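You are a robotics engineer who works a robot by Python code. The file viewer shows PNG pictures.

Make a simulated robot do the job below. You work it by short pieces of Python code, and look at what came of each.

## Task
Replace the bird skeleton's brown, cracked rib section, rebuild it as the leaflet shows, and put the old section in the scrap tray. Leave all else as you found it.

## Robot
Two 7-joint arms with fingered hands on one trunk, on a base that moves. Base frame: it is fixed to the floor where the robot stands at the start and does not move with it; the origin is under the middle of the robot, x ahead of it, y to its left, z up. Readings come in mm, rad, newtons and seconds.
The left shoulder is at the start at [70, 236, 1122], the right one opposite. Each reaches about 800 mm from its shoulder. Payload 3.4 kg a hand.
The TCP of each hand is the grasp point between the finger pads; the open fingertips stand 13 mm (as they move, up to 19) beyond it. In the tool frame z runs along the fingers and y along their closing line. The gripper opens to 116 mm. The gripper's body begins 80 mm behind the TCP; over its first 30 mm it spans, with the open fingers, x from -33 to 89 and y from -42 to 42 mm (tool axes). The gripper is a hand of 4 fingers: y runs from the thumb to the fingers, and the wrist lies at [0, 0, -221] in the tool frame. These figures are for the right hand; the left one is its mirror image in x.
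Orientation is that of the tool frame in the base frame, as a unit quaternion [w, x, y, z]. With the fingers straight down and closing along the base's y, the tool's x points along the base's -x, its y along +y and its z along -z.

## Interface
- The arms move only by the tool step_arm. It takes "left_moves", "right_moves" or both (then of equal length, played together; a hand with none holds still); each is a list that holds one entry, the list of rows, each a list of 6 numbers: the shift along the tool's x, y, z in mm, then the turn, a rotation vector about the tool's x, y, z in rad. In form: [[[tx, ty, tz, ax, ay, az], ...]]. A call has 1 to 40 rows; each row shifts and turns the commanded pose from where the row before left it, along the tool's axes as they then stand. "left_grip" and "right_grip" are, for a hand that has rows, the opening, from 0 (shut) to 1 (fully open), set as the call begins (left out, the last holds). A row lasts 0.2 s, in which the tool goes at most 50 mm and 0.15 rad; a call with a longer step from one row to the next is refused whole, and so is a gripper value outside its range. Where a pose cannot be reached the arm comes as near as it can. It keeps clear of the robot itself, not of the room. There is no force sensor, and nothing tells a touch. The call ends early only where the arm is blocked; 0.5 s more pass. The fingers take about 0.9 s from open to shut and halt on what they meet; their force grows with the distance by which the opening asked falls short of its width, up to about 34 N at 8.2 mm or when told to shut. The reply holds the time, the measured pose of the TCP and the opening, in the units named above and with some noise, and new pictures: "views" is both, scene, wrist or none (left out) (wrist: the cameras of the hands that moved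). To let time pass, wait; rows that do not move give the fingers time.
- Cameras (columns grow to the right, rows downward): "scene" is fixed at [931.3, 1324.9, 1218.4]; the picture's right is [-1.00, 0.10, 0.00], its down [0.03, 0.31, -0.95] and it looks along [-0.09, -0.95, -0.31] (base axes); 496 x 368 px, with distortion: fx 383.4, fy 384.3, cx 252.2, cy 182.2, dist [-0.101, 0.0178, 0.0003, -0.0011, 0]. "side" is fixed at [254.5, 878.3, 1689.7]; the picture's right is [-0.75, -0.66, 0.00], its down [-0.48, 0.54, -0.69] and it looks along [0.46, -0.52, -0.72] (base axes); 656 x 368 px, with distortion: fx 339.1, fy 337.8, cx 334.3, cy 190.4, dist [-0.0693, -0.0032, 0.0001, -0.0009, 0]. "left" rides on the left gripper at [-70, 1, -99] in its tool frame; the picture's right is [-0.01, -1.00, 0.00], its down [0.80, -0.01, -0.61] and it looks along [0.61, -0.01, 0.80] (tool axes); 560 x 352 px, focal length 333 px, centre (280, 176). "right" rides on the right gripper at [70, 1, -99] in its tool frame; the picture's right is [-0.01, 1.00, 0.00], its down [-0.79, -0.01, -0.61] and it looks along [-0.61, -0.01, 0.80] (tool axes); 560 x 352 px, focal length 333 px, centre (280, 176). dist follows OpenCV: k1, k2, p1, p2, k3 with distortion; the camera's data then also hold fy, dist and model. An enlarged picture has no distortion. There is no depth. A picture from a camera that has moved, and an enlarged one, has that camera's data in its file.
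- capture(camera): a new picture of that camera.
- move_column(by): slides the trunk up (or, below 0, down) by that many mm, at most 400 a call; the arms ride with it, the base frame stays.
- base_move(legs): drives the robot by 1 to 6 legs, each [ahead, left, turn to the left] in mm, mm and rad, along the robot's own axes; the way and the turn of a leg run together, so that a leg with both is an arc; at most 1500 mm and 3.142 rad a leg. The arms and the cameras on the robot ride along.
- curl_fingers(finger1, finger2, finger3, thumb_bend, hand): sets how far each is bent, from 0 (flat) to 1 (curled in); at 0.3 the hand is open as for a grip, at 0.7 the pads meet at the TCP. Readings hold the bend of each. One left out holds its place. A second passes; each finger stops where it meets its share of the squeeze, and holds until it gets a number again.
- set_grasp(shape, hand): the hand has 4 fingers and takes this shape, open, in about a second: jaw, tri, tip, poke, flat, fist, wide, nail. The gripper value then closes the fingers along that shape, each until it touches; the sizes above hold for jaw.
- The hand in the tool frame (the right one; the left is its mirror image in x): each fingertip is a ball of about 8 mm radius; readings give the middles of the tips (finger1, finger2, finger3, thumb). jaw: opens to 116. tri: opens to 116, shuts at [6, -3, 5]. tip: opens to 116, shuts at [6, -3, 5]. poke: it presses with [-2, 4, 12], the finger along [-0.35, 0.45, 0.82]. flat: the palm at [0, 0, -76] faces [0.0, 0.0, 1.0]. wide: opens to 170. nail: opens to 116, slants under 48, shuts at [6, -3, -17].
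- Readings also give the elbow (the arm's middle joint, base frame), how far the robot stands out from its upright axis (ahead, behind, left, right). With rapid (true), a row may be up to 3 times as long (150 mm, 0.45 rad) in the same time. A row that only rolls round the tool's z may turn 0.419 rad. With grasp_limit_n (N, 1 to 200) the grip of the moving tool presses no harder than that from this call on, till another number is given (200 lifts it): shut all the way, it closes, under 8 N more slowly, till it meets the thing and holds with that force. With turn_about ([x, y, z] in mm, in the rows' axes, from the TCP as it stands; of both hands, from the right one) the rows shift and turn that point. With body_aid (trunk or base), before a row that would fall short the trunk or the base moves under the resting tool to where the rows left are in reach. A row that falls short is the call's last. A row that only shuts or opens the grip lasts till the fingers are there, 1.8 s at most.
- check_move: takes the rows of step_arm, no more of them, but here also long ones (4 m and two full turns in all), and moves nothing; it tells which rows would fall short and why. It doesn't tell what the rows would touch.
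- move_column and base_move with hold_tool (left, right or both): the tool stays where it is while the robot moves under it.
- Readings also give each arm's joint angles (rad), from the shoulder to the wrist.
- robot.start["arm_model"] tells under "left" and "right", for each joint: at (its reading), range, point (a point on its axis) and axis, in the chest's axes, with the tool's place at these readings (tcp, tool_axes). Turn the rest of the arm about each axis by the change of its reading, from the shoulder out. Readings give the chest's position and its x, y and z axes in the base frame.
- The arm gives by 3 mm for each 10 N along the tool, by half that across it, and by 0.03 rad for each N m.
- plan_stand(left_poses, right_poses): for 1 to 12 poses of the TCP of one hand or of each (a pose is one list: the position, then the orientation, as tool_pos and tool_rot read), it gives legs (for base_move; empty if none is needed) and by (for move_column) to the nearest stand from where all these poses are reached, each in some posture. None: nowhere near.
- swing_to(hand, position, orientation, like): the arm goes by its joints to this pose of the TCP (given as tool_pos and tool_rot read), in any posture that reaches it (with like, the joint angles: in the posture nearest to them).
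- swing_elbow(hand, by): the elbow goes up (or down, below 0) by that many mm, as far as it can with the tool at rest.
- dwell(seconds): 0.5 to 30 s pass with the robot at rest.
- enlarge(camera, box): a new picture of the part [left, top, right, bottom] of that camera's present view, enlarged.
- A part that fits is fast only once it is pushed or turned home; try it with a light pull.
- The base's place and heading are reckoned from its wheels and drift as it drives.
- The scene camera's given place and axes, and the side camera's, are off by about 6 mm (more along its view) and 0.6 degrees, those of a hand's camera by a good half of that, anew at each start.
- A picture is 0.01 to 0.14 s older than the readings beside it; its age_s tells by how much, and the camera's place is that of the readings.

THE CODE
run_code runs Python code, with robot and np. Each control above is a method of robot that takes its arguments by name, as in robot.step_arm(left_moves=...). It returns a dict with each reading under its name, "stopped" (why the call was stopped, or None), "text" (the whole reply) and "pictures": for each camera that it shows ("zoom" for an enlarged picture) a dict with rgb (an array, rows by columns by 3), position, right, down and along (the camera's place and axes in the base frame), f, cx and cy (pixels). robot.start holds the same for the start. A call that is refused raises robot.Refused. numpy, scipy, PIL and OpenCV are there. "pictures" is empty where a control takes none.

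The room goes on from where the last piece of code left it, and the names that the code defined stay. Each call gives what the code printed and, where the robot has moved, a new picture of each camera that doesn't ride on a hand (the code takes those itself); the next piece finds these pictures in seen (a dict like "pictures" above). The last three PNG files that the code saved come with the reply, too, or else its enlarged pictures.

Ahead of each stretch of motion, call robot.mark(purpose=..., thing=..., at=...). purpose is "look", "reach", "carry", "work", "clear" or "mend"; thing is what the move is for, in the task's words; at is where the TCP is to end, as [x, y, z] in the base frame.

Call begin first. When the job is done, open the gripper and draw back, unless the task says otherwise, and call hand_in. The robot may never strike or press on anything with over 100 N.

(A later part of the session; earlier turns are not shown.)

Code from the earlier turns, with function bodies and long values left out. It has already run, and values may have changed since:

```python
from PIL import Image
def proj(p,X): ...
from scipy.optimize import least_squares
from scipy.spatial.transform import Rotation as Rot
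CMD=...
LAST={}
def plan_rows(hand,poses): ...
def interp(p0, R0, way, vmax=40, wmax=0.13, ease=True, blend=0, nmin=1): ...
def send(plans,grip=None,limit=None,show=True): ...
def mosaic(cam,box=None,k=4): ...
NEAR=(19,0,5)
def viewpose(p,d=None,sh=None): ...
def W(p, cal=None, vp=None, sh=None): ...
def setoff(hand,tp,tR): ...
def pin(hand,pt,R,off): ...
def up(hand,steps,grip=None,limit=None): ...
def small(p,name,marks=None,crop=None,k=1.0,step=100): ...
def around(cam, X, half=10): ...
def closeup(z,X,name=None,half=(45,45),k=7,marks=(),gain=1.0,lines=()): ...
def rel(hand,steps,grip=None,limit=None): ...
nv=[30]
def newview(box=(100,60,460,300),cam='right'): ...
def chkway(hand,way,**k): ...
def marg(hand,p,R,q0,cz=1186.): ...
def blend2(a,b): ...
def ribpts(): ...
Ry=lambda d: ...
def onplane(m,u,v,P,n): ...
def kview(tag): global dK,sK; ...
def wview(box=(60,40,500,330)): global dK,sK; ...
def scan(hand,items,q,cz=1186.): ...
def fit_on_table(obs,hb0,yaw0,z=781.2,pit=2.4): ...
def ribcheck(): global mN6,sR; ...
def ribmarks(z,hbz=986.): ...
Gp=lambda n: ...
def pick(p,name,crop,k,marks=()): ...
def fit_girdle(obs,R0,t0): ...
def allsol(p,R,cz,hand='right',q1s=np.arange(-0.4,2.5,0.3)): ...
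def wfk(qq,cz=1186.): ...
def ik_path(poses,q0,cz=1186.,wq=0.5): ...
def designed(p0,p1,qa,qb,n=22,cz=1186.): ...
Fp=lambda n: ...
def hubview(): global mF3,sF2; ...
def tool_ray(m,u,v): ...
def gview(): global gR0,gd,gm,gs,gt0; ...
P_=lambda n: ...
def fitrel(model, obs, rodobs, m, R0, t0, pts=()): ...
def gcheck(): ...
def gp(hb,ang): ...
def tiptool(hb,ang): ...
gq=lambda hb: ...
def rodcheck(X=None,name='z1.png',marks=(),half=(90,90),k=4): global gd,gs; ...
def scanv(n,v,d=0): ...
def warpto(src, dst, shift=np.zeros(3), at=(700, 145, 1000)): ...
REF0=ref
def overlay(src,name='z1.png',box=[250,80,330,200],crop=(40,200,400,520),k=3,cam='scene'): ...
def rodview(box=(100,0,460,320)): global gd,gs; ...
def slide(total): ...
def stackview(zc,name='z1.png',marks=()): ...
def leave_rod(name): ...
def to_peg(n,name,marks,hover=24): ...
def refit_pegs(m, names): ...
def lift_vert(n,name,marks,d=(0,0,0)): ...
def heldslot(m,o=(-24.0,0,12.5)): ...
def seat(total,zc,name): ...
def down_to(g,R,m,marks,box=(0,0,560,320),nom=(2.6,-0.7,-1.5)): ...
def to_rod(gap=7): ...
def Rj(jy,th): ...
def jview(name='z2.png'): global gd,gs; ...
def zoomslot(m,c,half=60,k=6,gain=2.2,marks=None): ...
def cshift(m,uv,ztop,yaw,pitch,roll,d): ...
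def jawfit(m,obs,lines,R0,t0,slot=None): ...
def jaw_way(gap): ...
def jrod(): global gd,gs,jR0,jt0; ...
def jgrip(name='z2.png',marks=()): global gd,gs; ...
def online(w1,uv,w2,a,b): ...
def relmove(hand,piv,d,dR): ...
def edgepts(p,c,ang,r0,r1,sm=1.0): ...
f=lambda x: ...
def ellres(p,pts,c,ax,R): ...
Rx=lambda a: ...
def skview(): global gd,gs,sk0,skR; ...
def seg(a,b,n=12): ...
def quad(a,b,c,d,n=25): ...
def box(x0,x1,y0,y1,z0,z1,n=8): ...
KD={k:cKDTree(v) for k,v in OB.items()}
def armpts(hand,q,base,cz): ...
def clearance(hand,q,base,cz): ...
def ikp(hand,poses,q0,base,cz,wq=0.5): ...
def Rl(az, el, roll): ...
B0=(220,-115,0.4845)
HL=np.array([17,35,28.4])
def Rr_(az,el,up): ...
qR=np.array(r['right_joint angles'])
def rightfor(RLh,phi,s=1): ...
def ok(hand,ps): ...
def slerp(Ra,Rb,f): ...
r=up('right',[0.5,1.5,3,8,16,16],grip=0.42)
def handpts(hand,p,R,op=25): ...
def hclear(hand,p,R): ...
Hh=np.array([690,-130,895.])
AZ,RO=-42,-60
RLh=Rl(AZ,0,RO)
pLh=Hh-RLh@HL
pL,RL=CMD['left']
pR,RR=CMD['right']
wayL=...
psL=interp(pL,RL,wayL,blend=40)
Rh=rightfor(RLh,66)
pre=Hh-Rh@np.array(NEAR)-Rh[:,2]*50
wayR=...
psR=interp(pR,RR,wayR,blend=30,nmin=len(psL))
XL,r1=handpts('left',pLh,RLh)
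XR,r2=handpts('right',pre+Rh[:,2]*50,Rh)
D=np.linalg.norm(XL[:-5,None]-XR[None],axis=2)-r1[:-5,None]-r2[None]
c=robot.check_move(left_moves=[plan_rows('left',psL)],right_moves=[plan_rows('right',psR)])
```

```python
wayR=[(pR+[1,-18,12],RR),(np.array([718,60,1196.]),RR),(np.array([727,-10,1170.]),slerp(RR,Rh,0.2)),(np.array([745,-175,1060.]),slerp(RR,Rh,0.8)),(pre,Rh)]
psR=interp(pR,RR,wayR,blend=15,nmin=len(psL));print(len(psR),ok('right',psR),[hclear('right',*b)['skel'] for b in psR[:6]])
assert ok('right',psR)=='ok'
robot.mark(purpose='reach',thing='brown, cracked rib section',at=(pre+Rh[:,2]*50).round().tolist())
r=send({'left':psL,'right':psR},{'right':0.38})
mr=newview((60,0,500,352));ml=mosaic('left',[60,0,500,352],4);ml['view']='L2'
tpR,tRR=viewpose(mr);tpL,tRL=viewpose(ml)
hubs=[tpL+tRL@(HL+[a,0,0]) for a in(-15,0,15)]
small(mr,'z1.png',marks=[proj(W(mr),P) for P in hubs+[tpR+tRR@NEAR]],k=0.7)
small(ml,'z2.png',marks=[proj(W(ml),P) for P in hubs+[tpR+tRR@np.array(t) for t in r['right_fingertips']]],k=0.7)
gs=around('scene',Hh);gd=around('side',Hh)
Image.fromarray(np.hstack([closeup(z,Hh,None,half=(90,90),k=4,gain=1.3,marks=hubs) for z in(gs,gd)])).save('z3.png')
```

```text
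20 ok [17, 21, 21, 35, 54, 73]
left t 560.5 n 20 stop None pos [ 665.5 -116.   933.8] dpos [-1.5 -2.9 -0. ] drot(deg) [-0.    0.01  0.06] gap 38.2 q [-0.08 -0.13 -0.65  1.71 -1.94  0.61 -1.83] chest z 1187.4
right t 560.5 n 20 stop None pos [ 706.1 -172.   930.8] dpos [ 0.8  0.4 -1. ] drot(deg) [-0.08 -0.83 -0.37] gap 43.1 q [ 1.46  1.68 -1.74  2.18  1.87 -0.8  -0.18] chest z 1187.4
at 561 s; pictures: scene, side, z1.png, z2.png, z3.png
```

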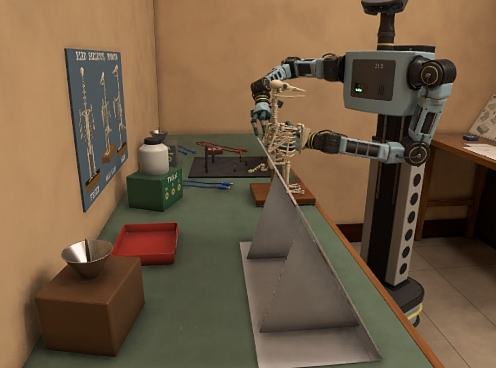

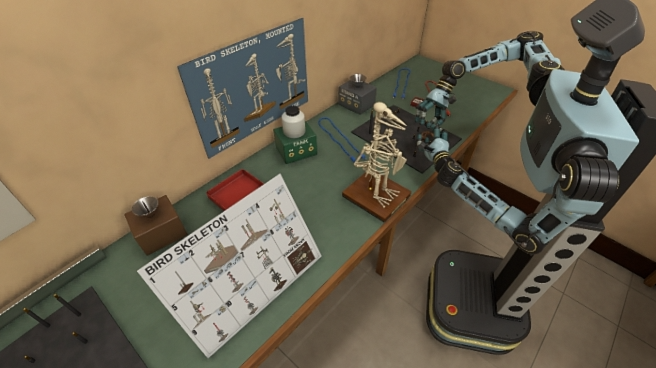

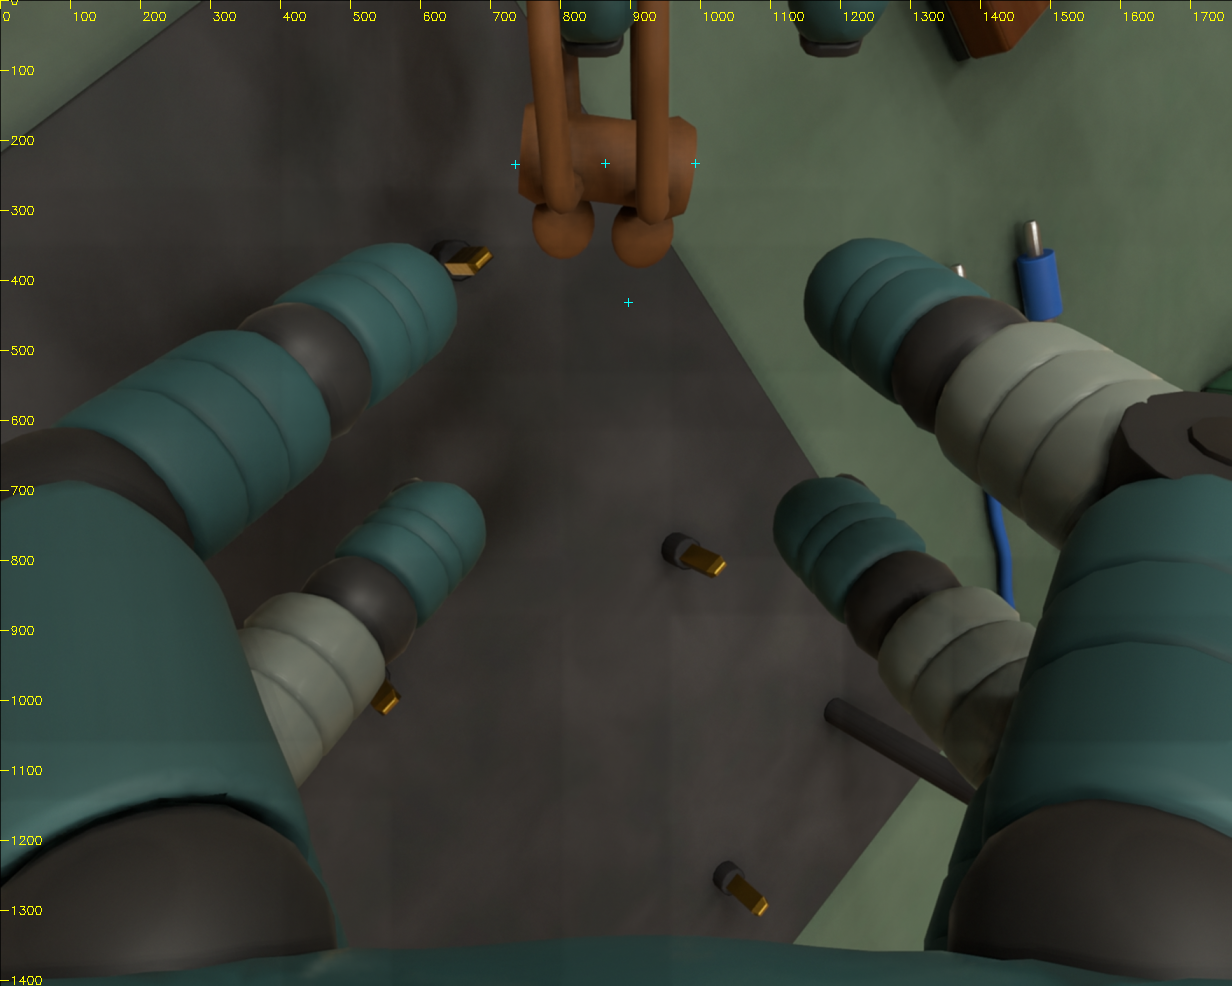

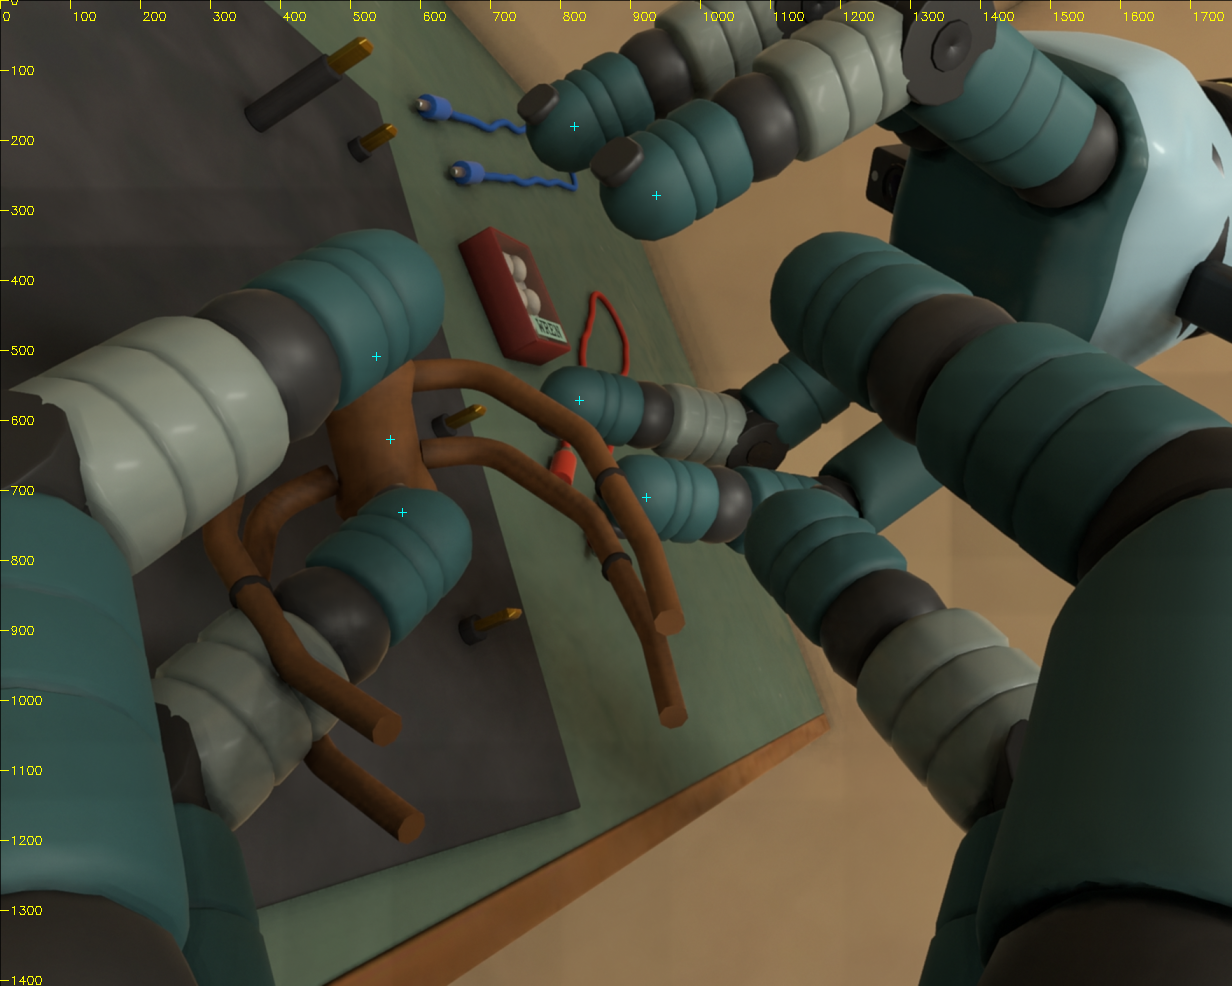

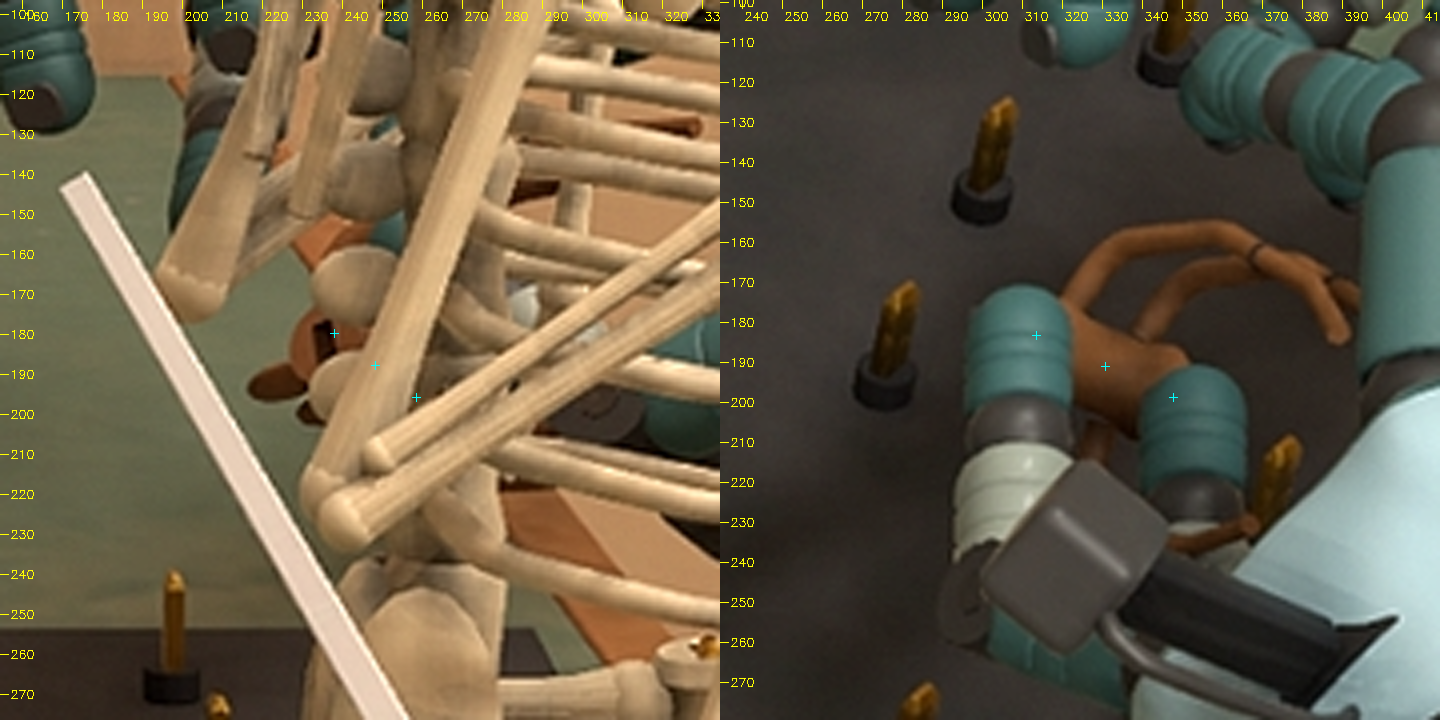

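```python
wr,wl=W(mr),W(ml)
def f(x):
    a,b=x[:3],x[3:];res=[(proj(wr,a)-[990,237])/2,(proj(wr,b)-[743,216])/2,(proj(W(gs),a)-[236.3,182.5])/2.0,[(np.linalg.norm(a-b)-29.5)/0.7]]
    A,B=proj(wl,a),proj(wl,b);d=(B-A)/np.linalg.norm(B-A);n=np.array([-d[1],d[0]])
    res+=[[(np.array(P)-A)@n/4 for P in((529,600),(547,690))]]
    return np.concatenate(res)
s=least_squares(f,np.r_[hubs[0],hubs[2]]);a,b=s.x[:3],s.x[3:];print(s.fun.round(1))
print('left frame',(tRL.T@(a-tpL)).round(1),(tRL.T@(b-tpL)).round(1))
print('right frame',(tRR.T@(a-tpR)).round(1),(tRR.T@(b-tpR)).round(1))
HC=(a+b)/2;HA=(a-b)/np.linalg.norm(a-b)
```

```text
[ 0.1  0.  -0.1 -0.   0.1  0.5 -0.2  0.3 -0.2]
left frame [ 2.1 37.6 28.7] [31.3 36.7 26.2]
right frame [20.  11.6 54.6] [ 22.8 -17.6  54.6]
at 561 s; pictures: none, as the robot has not moved
```

```python
setoff('right',tpR,tRR)
zz=tRR[:,2]-HA*(tRR[:,2]@HA);zz/=np.linalg.norm(zz);Rgr=np.c_[np.cross(HA,zz),HA,zz]
tgt=pin('right',HC,Rgr,(19,0,4.7))
p,R=CMD['right'];d=tgt[0]-p;da=Rgr[:,2]*(d@Rgr[:,2]);dl=d-da
poses=[(p+da*f_+dl*g_,slerp(R,tgt[1],g_)) for f_,g_ in((0.1,0.3),(0.32,0.7),(0.6,1),(0.82,1),(0.95,1),(1,1))]
r=send({'right':poses})
def hv():
    global mr,ml,tpR,tRR,tpL,tRL
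    LAST['left']=LAST['right']=r
    mr=newview((60,0,500,352));ml=mosaic('left',[60,0,500,352],4);ml['view']='L%d'%nv[0]
    tpR,tRR=viewpose(mr);tpL,tRL=viewpose(ml)
    tips=[tpR+tRR@np.array(t) for t in r['right_fingertips']]
    small(mr,'z1.png',marks=[proj(W(mr),P) for P in [a,b]+tips],k=0.7)
    small(ml,'z2.png',marks=[proj(W(ml),P) for P in [a,b]+tips],k=0.7)
    print('hub in right',(tRR.T@(a-tpR)).round(1),(tRR.T@(b-tpR)).round(1),r['right_fingertips'],r['left_fingertips'])
hv()
```

```text
right t 562.1 n 6 stop None pos [ 703.3 -144.   888.6] dpos [ 1.9 -0.1 -2.1] drot(deg) [ 0.02 -0.7  -0.37] gap 43.1 q [ 1.38  1.55 -1.79  2.13  1.77 -0.66 -0.01] chest z 1187.4
hub in right [19.8 14.5  5. ] [ 19.8 -14.8   4.9] [[19.3, 29.9, 5.7], [-18.9, 30.0, 4.7], [-18.6, -29.7, 4.1], [19.0, -30.2, 4.7]] [[-18.8, 26.9, 4.7], [19.1, 27.1, 5.0], [19.0, -28.1, 4.8], [-18.5, -26.6, 5.2]]
at 562 s; pictures: scene, side, z1.png, z2.png
```

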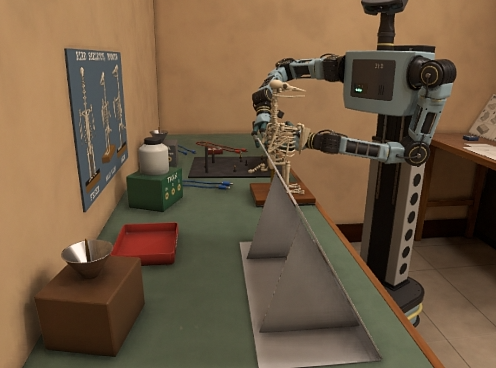

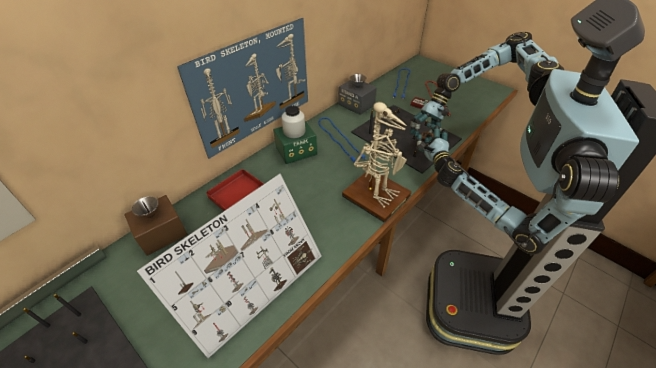

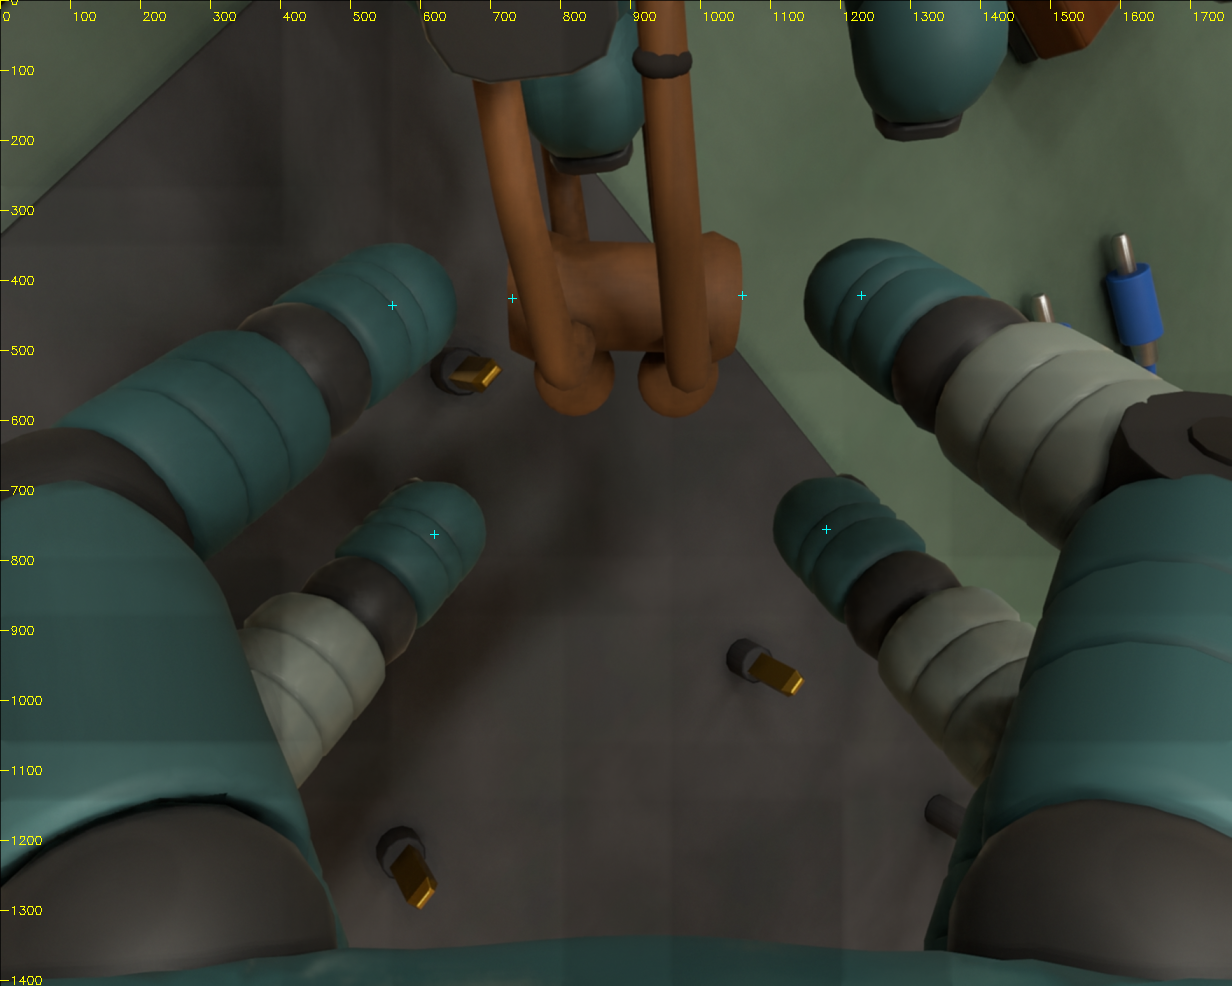

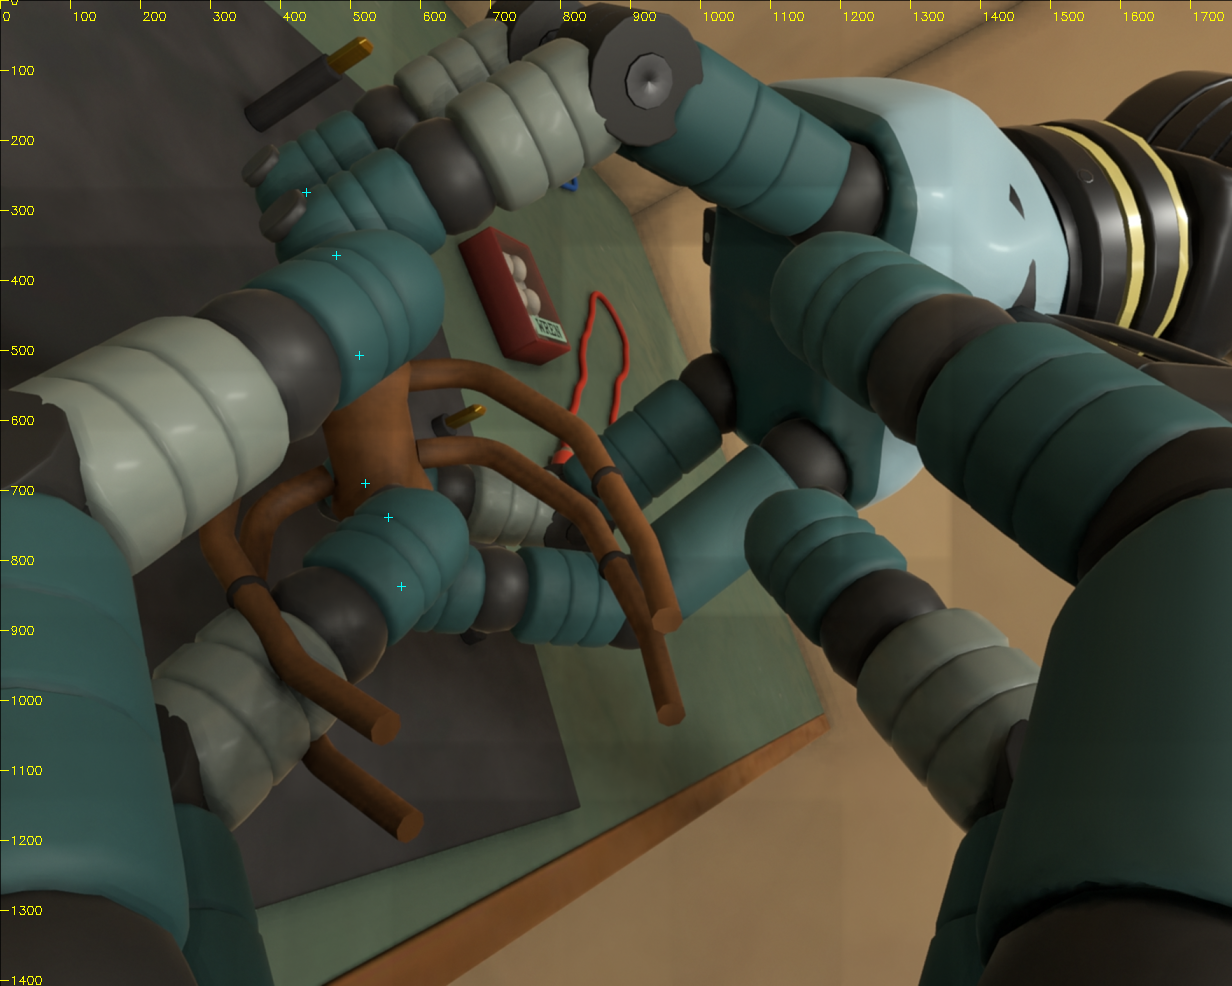

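```python
dx=-0.5*tRR[:,0]
r=rel('right',[dx,[0,0,0],[0,0,0],[0,0,0]],grip=0.0,limit=20);print(r['right_fingertips'])
hv();mPinch=mr
```

```text
right t 564.1 n 4 stop None pos [ 704.7 -142.8  888.3] dpos [ 2.9  1.4 -2.2] drot(deg) [ 0.02 -0.7  -0.37] gap 15.7 q [ 1.38  1.54 -1.79  2.13  1.77 -0.65 -0.01] chest z 1187.4
[[18.7, 21.7, 5.1], [-19.3, 6.4, 5.2], [-19.4, -8.2, 5.7], [19.3, -20.2, 5.8]]
hub in right [20.8 13.8  4.2] [ 20.7 -15.6   4.1] [[18.7, 21.7, 5.1], [-19.3, 6.4, 5.2], [-19.4, -8.2, 5.7], [19.3, -20.2, 5.8]] [[-18.8, 26.9, 4.7], [19.1, 27.1, 5.0], [19.0, -28.1, 4.8], [-18.5, -26.6, 5.2]]
at 564 s; pictures: scene, side, z1.png, z2.png
```

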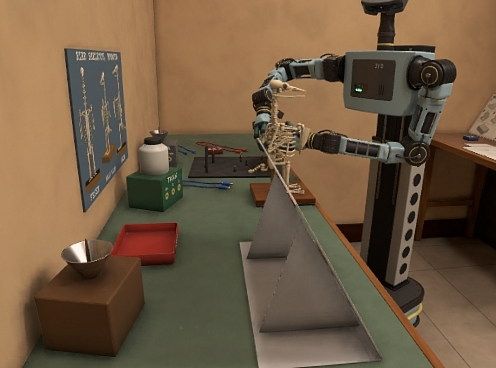

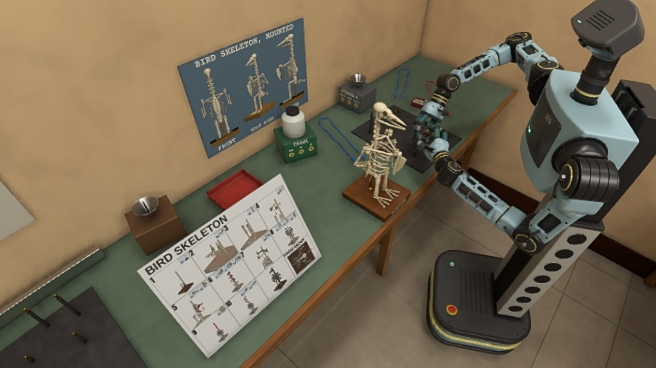

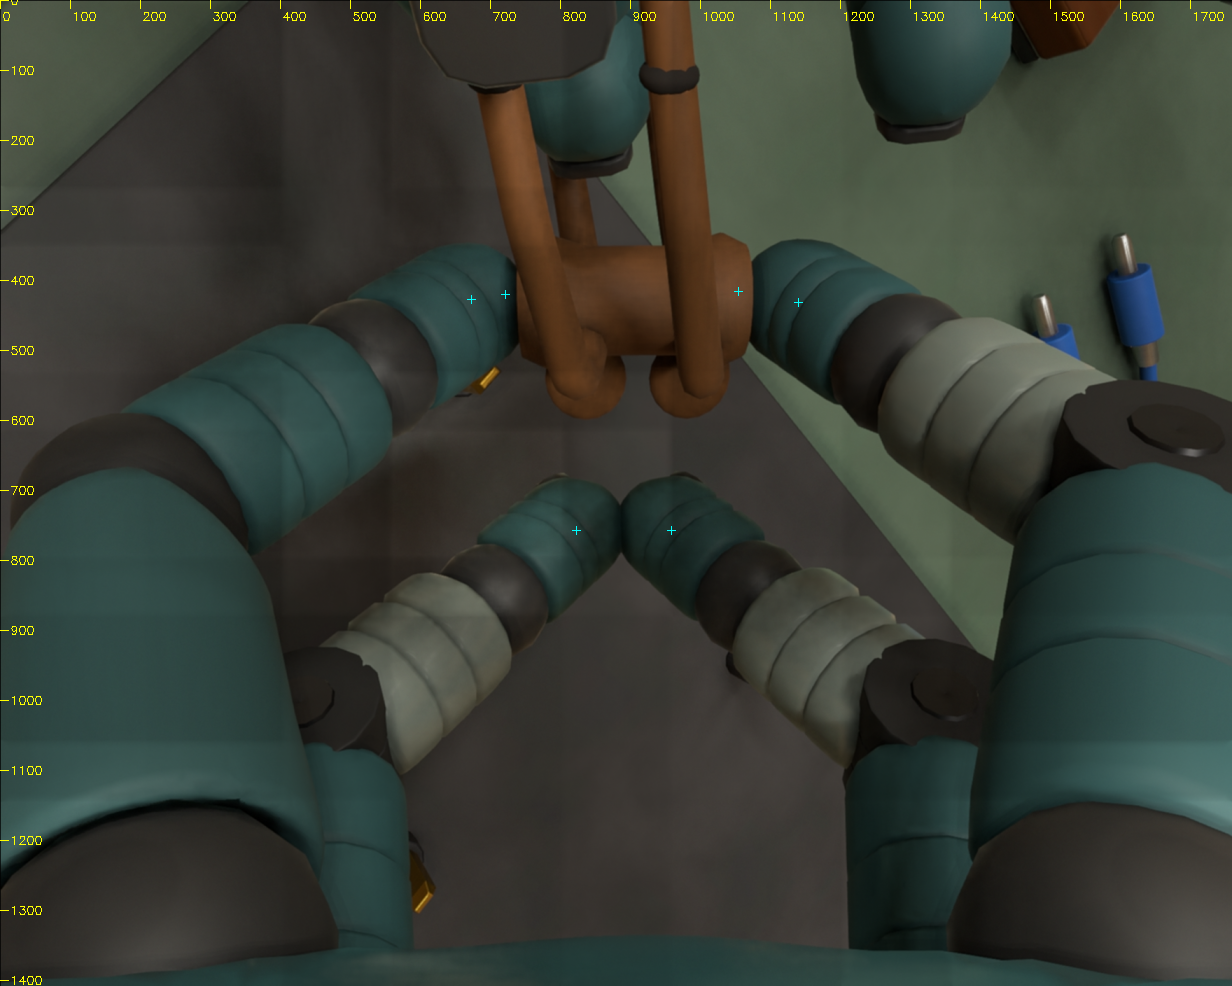

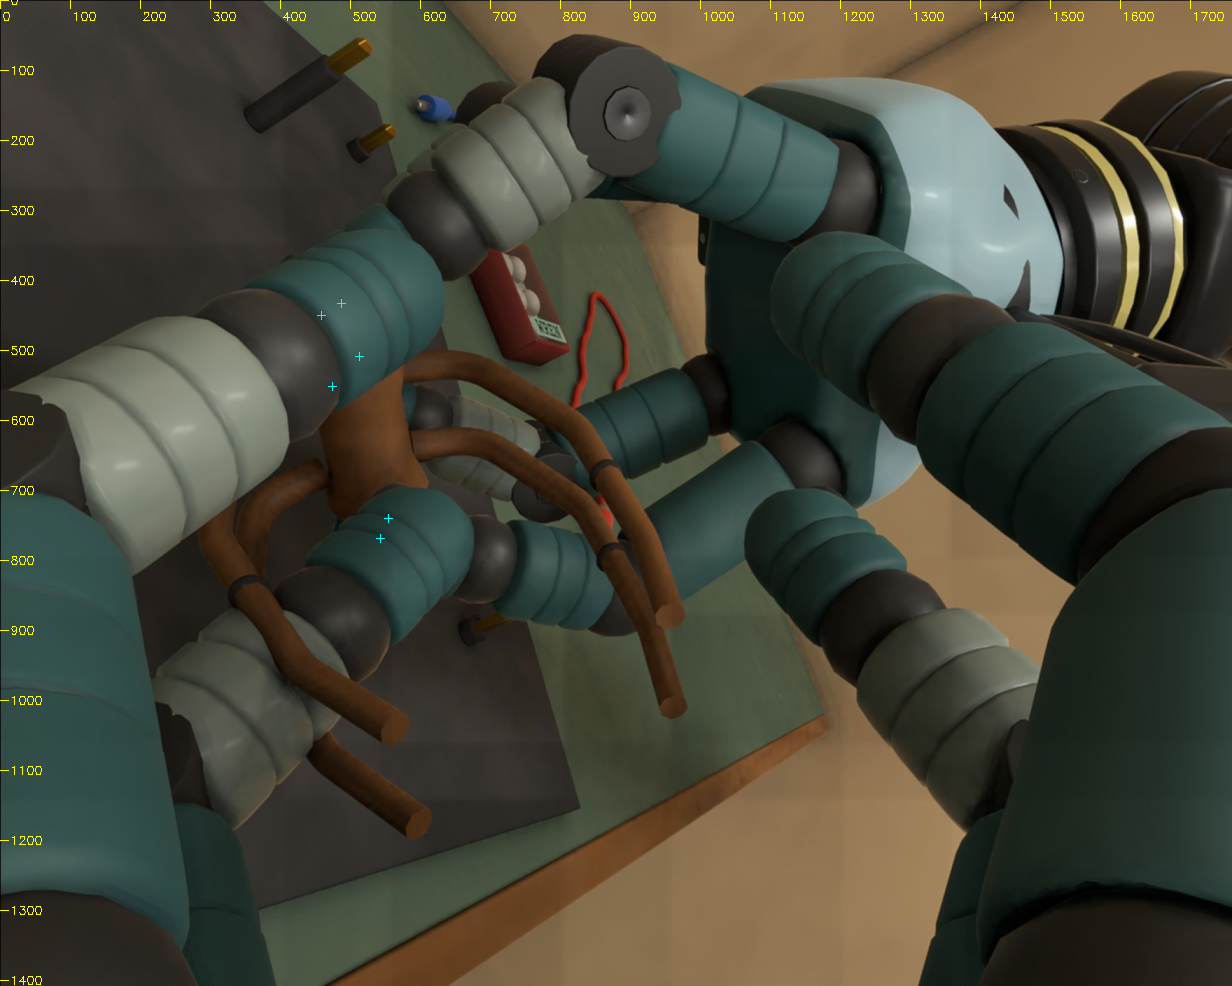

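```python
robot.mark(purpose='work',thing='brown, cracked rib section',at=(CMD['right'][0]+tRL[:,2]*60).round().tolist())
ez=tRL[:,2]-HA*(tRL[:,2]@HA);ez/=np.linalg.norm(ez);ey=tRL[:,1]-HA*(tRL[:,1]@HA);ey/=np.linalg.norm(ey)
dd=ez*0.97+ey*0.2
r=rel('right',[dd*1.5,dd*2,dd*2.5,dd*2])
hv();print(r['left_tool_pos'])
```

```text
right t 565.3 n 4 stop None pos [ 707.9 -147.3  887.3] dpos [ 0.3  1.9 -1.4] drot(deg) [ 0.2  -0.62 -0.38] gap 14.9 q [ 1.37  1.55 -1.79  2.11  1.8  -0.66 -0.05] chest z 1187.4
hub in right [26.3 14.2  5.8] [ 26.2 -15.2   5.7] [[19.4, 19.2, 3.6], [-19.4, 2.5, 4.2], [-19.1, -6.5, 3.9], [19.0, -17.4, 2.6]] [[-18.8, 26.9, 4.7], [19.9, 26.5, 4.7], [19.0, -28.1, 4.8], [-18.5, -26.6, 5.2]]
[664.4, -116.8, 935.9]
at 565 s; pictures: scene, side, z1.png, z2.png
```

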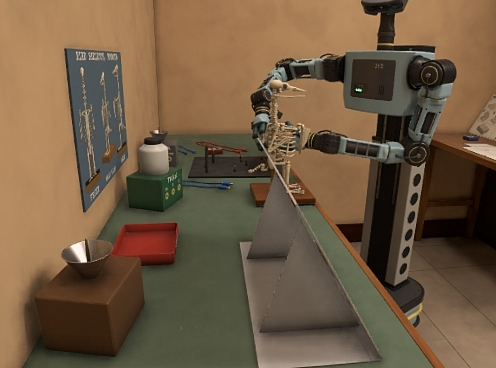

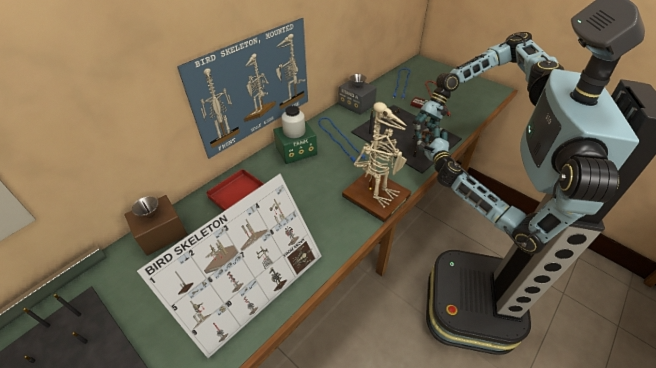

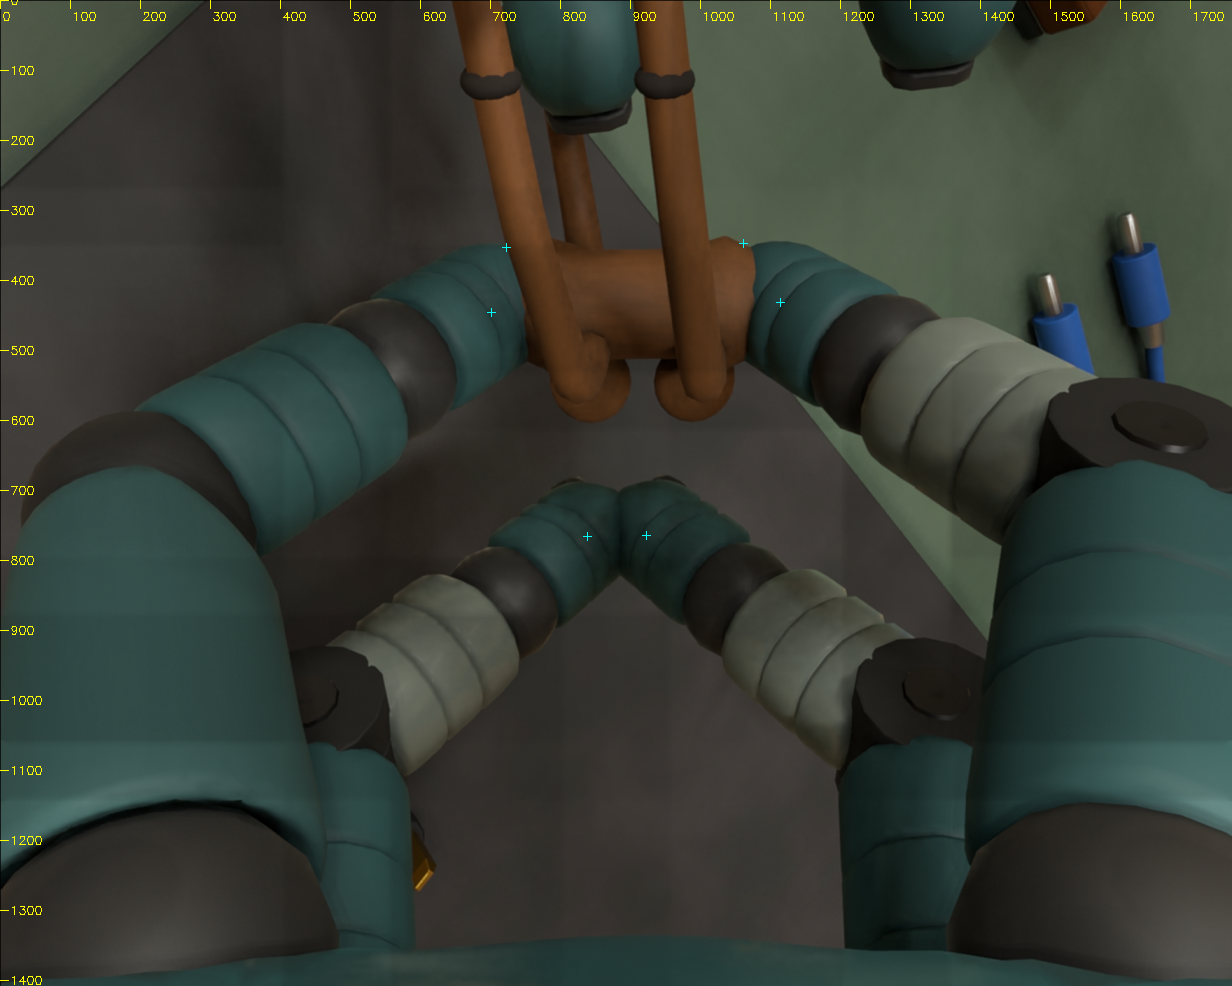

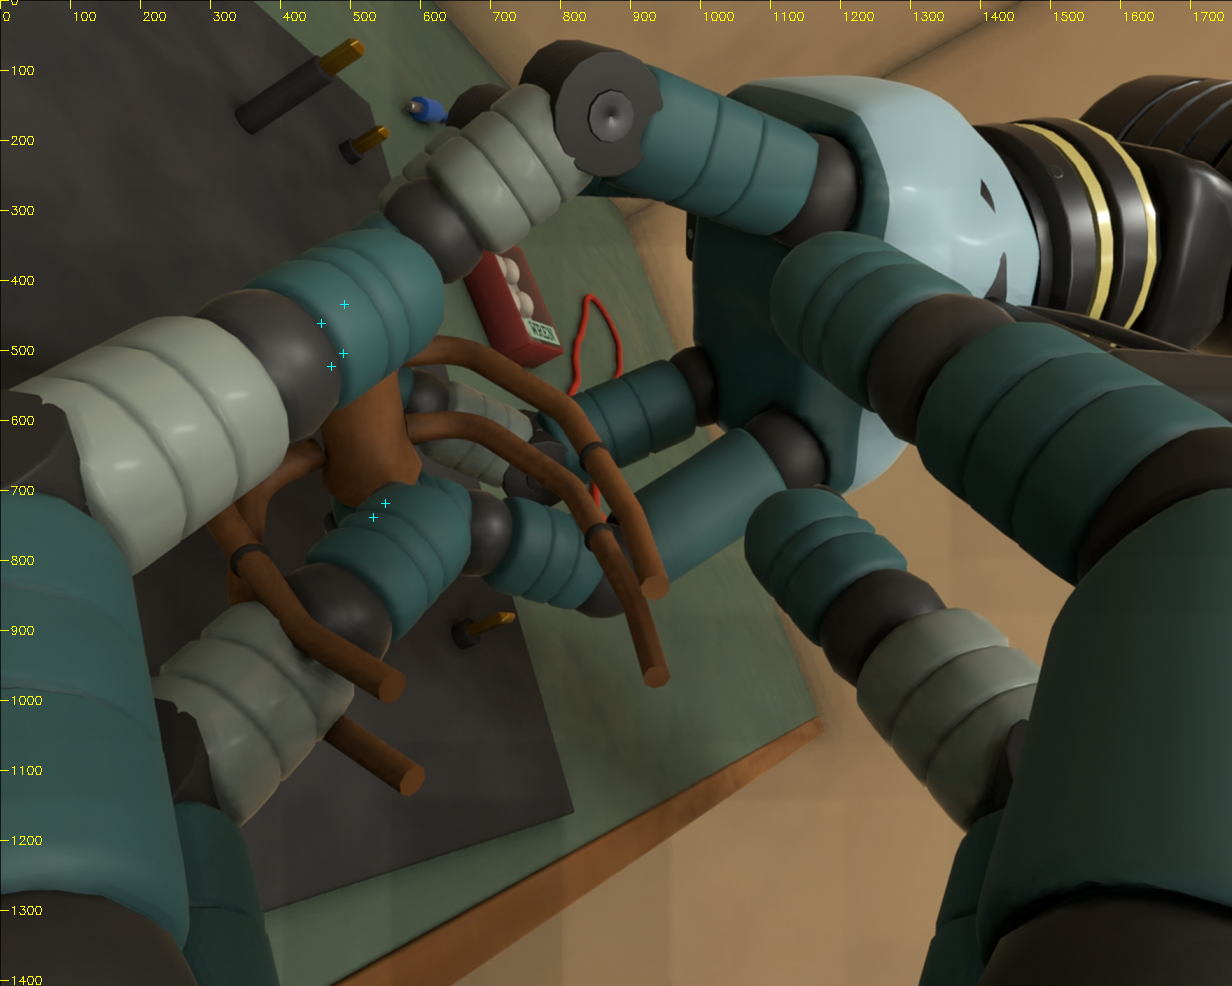

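```python
r=rel('right',[dd*s_ for s_ in(2,4,5,6,7,8,8,8,7,4)])
hv();print(r['left_tool_pos'])
```

```text
right t 567.7 n 10 stop None pos [ 752.1 -187.9  875.8] dpos [ 1.3 -1.5 -0.2] drot(deg) [ 0.14 -0.77 -0.28] gap 14.4 q [ 1.34  1.54 -1.77  1.91  2.02 -0.72 -0.35] chest z 1187.4
hub in right [84.5 15.1 20. ] [ 84.5 -14.2  20. ] [[19.1, 18.1, 5.1], [-18.7, 3.8, 4.0], [-20.1, -6.9, 3.6], [18.0, -18.1, 3.5]] [[-18.8, 26.9, 4.7], [19.9, 26.5, 4.7], [19.0, -28.1, 4.8], [-18.5, -26.6, 5.2]]
[663.7, -115.6, 935.0]
at 568 s; pictures: scene, side, z1.png, z2.png
```

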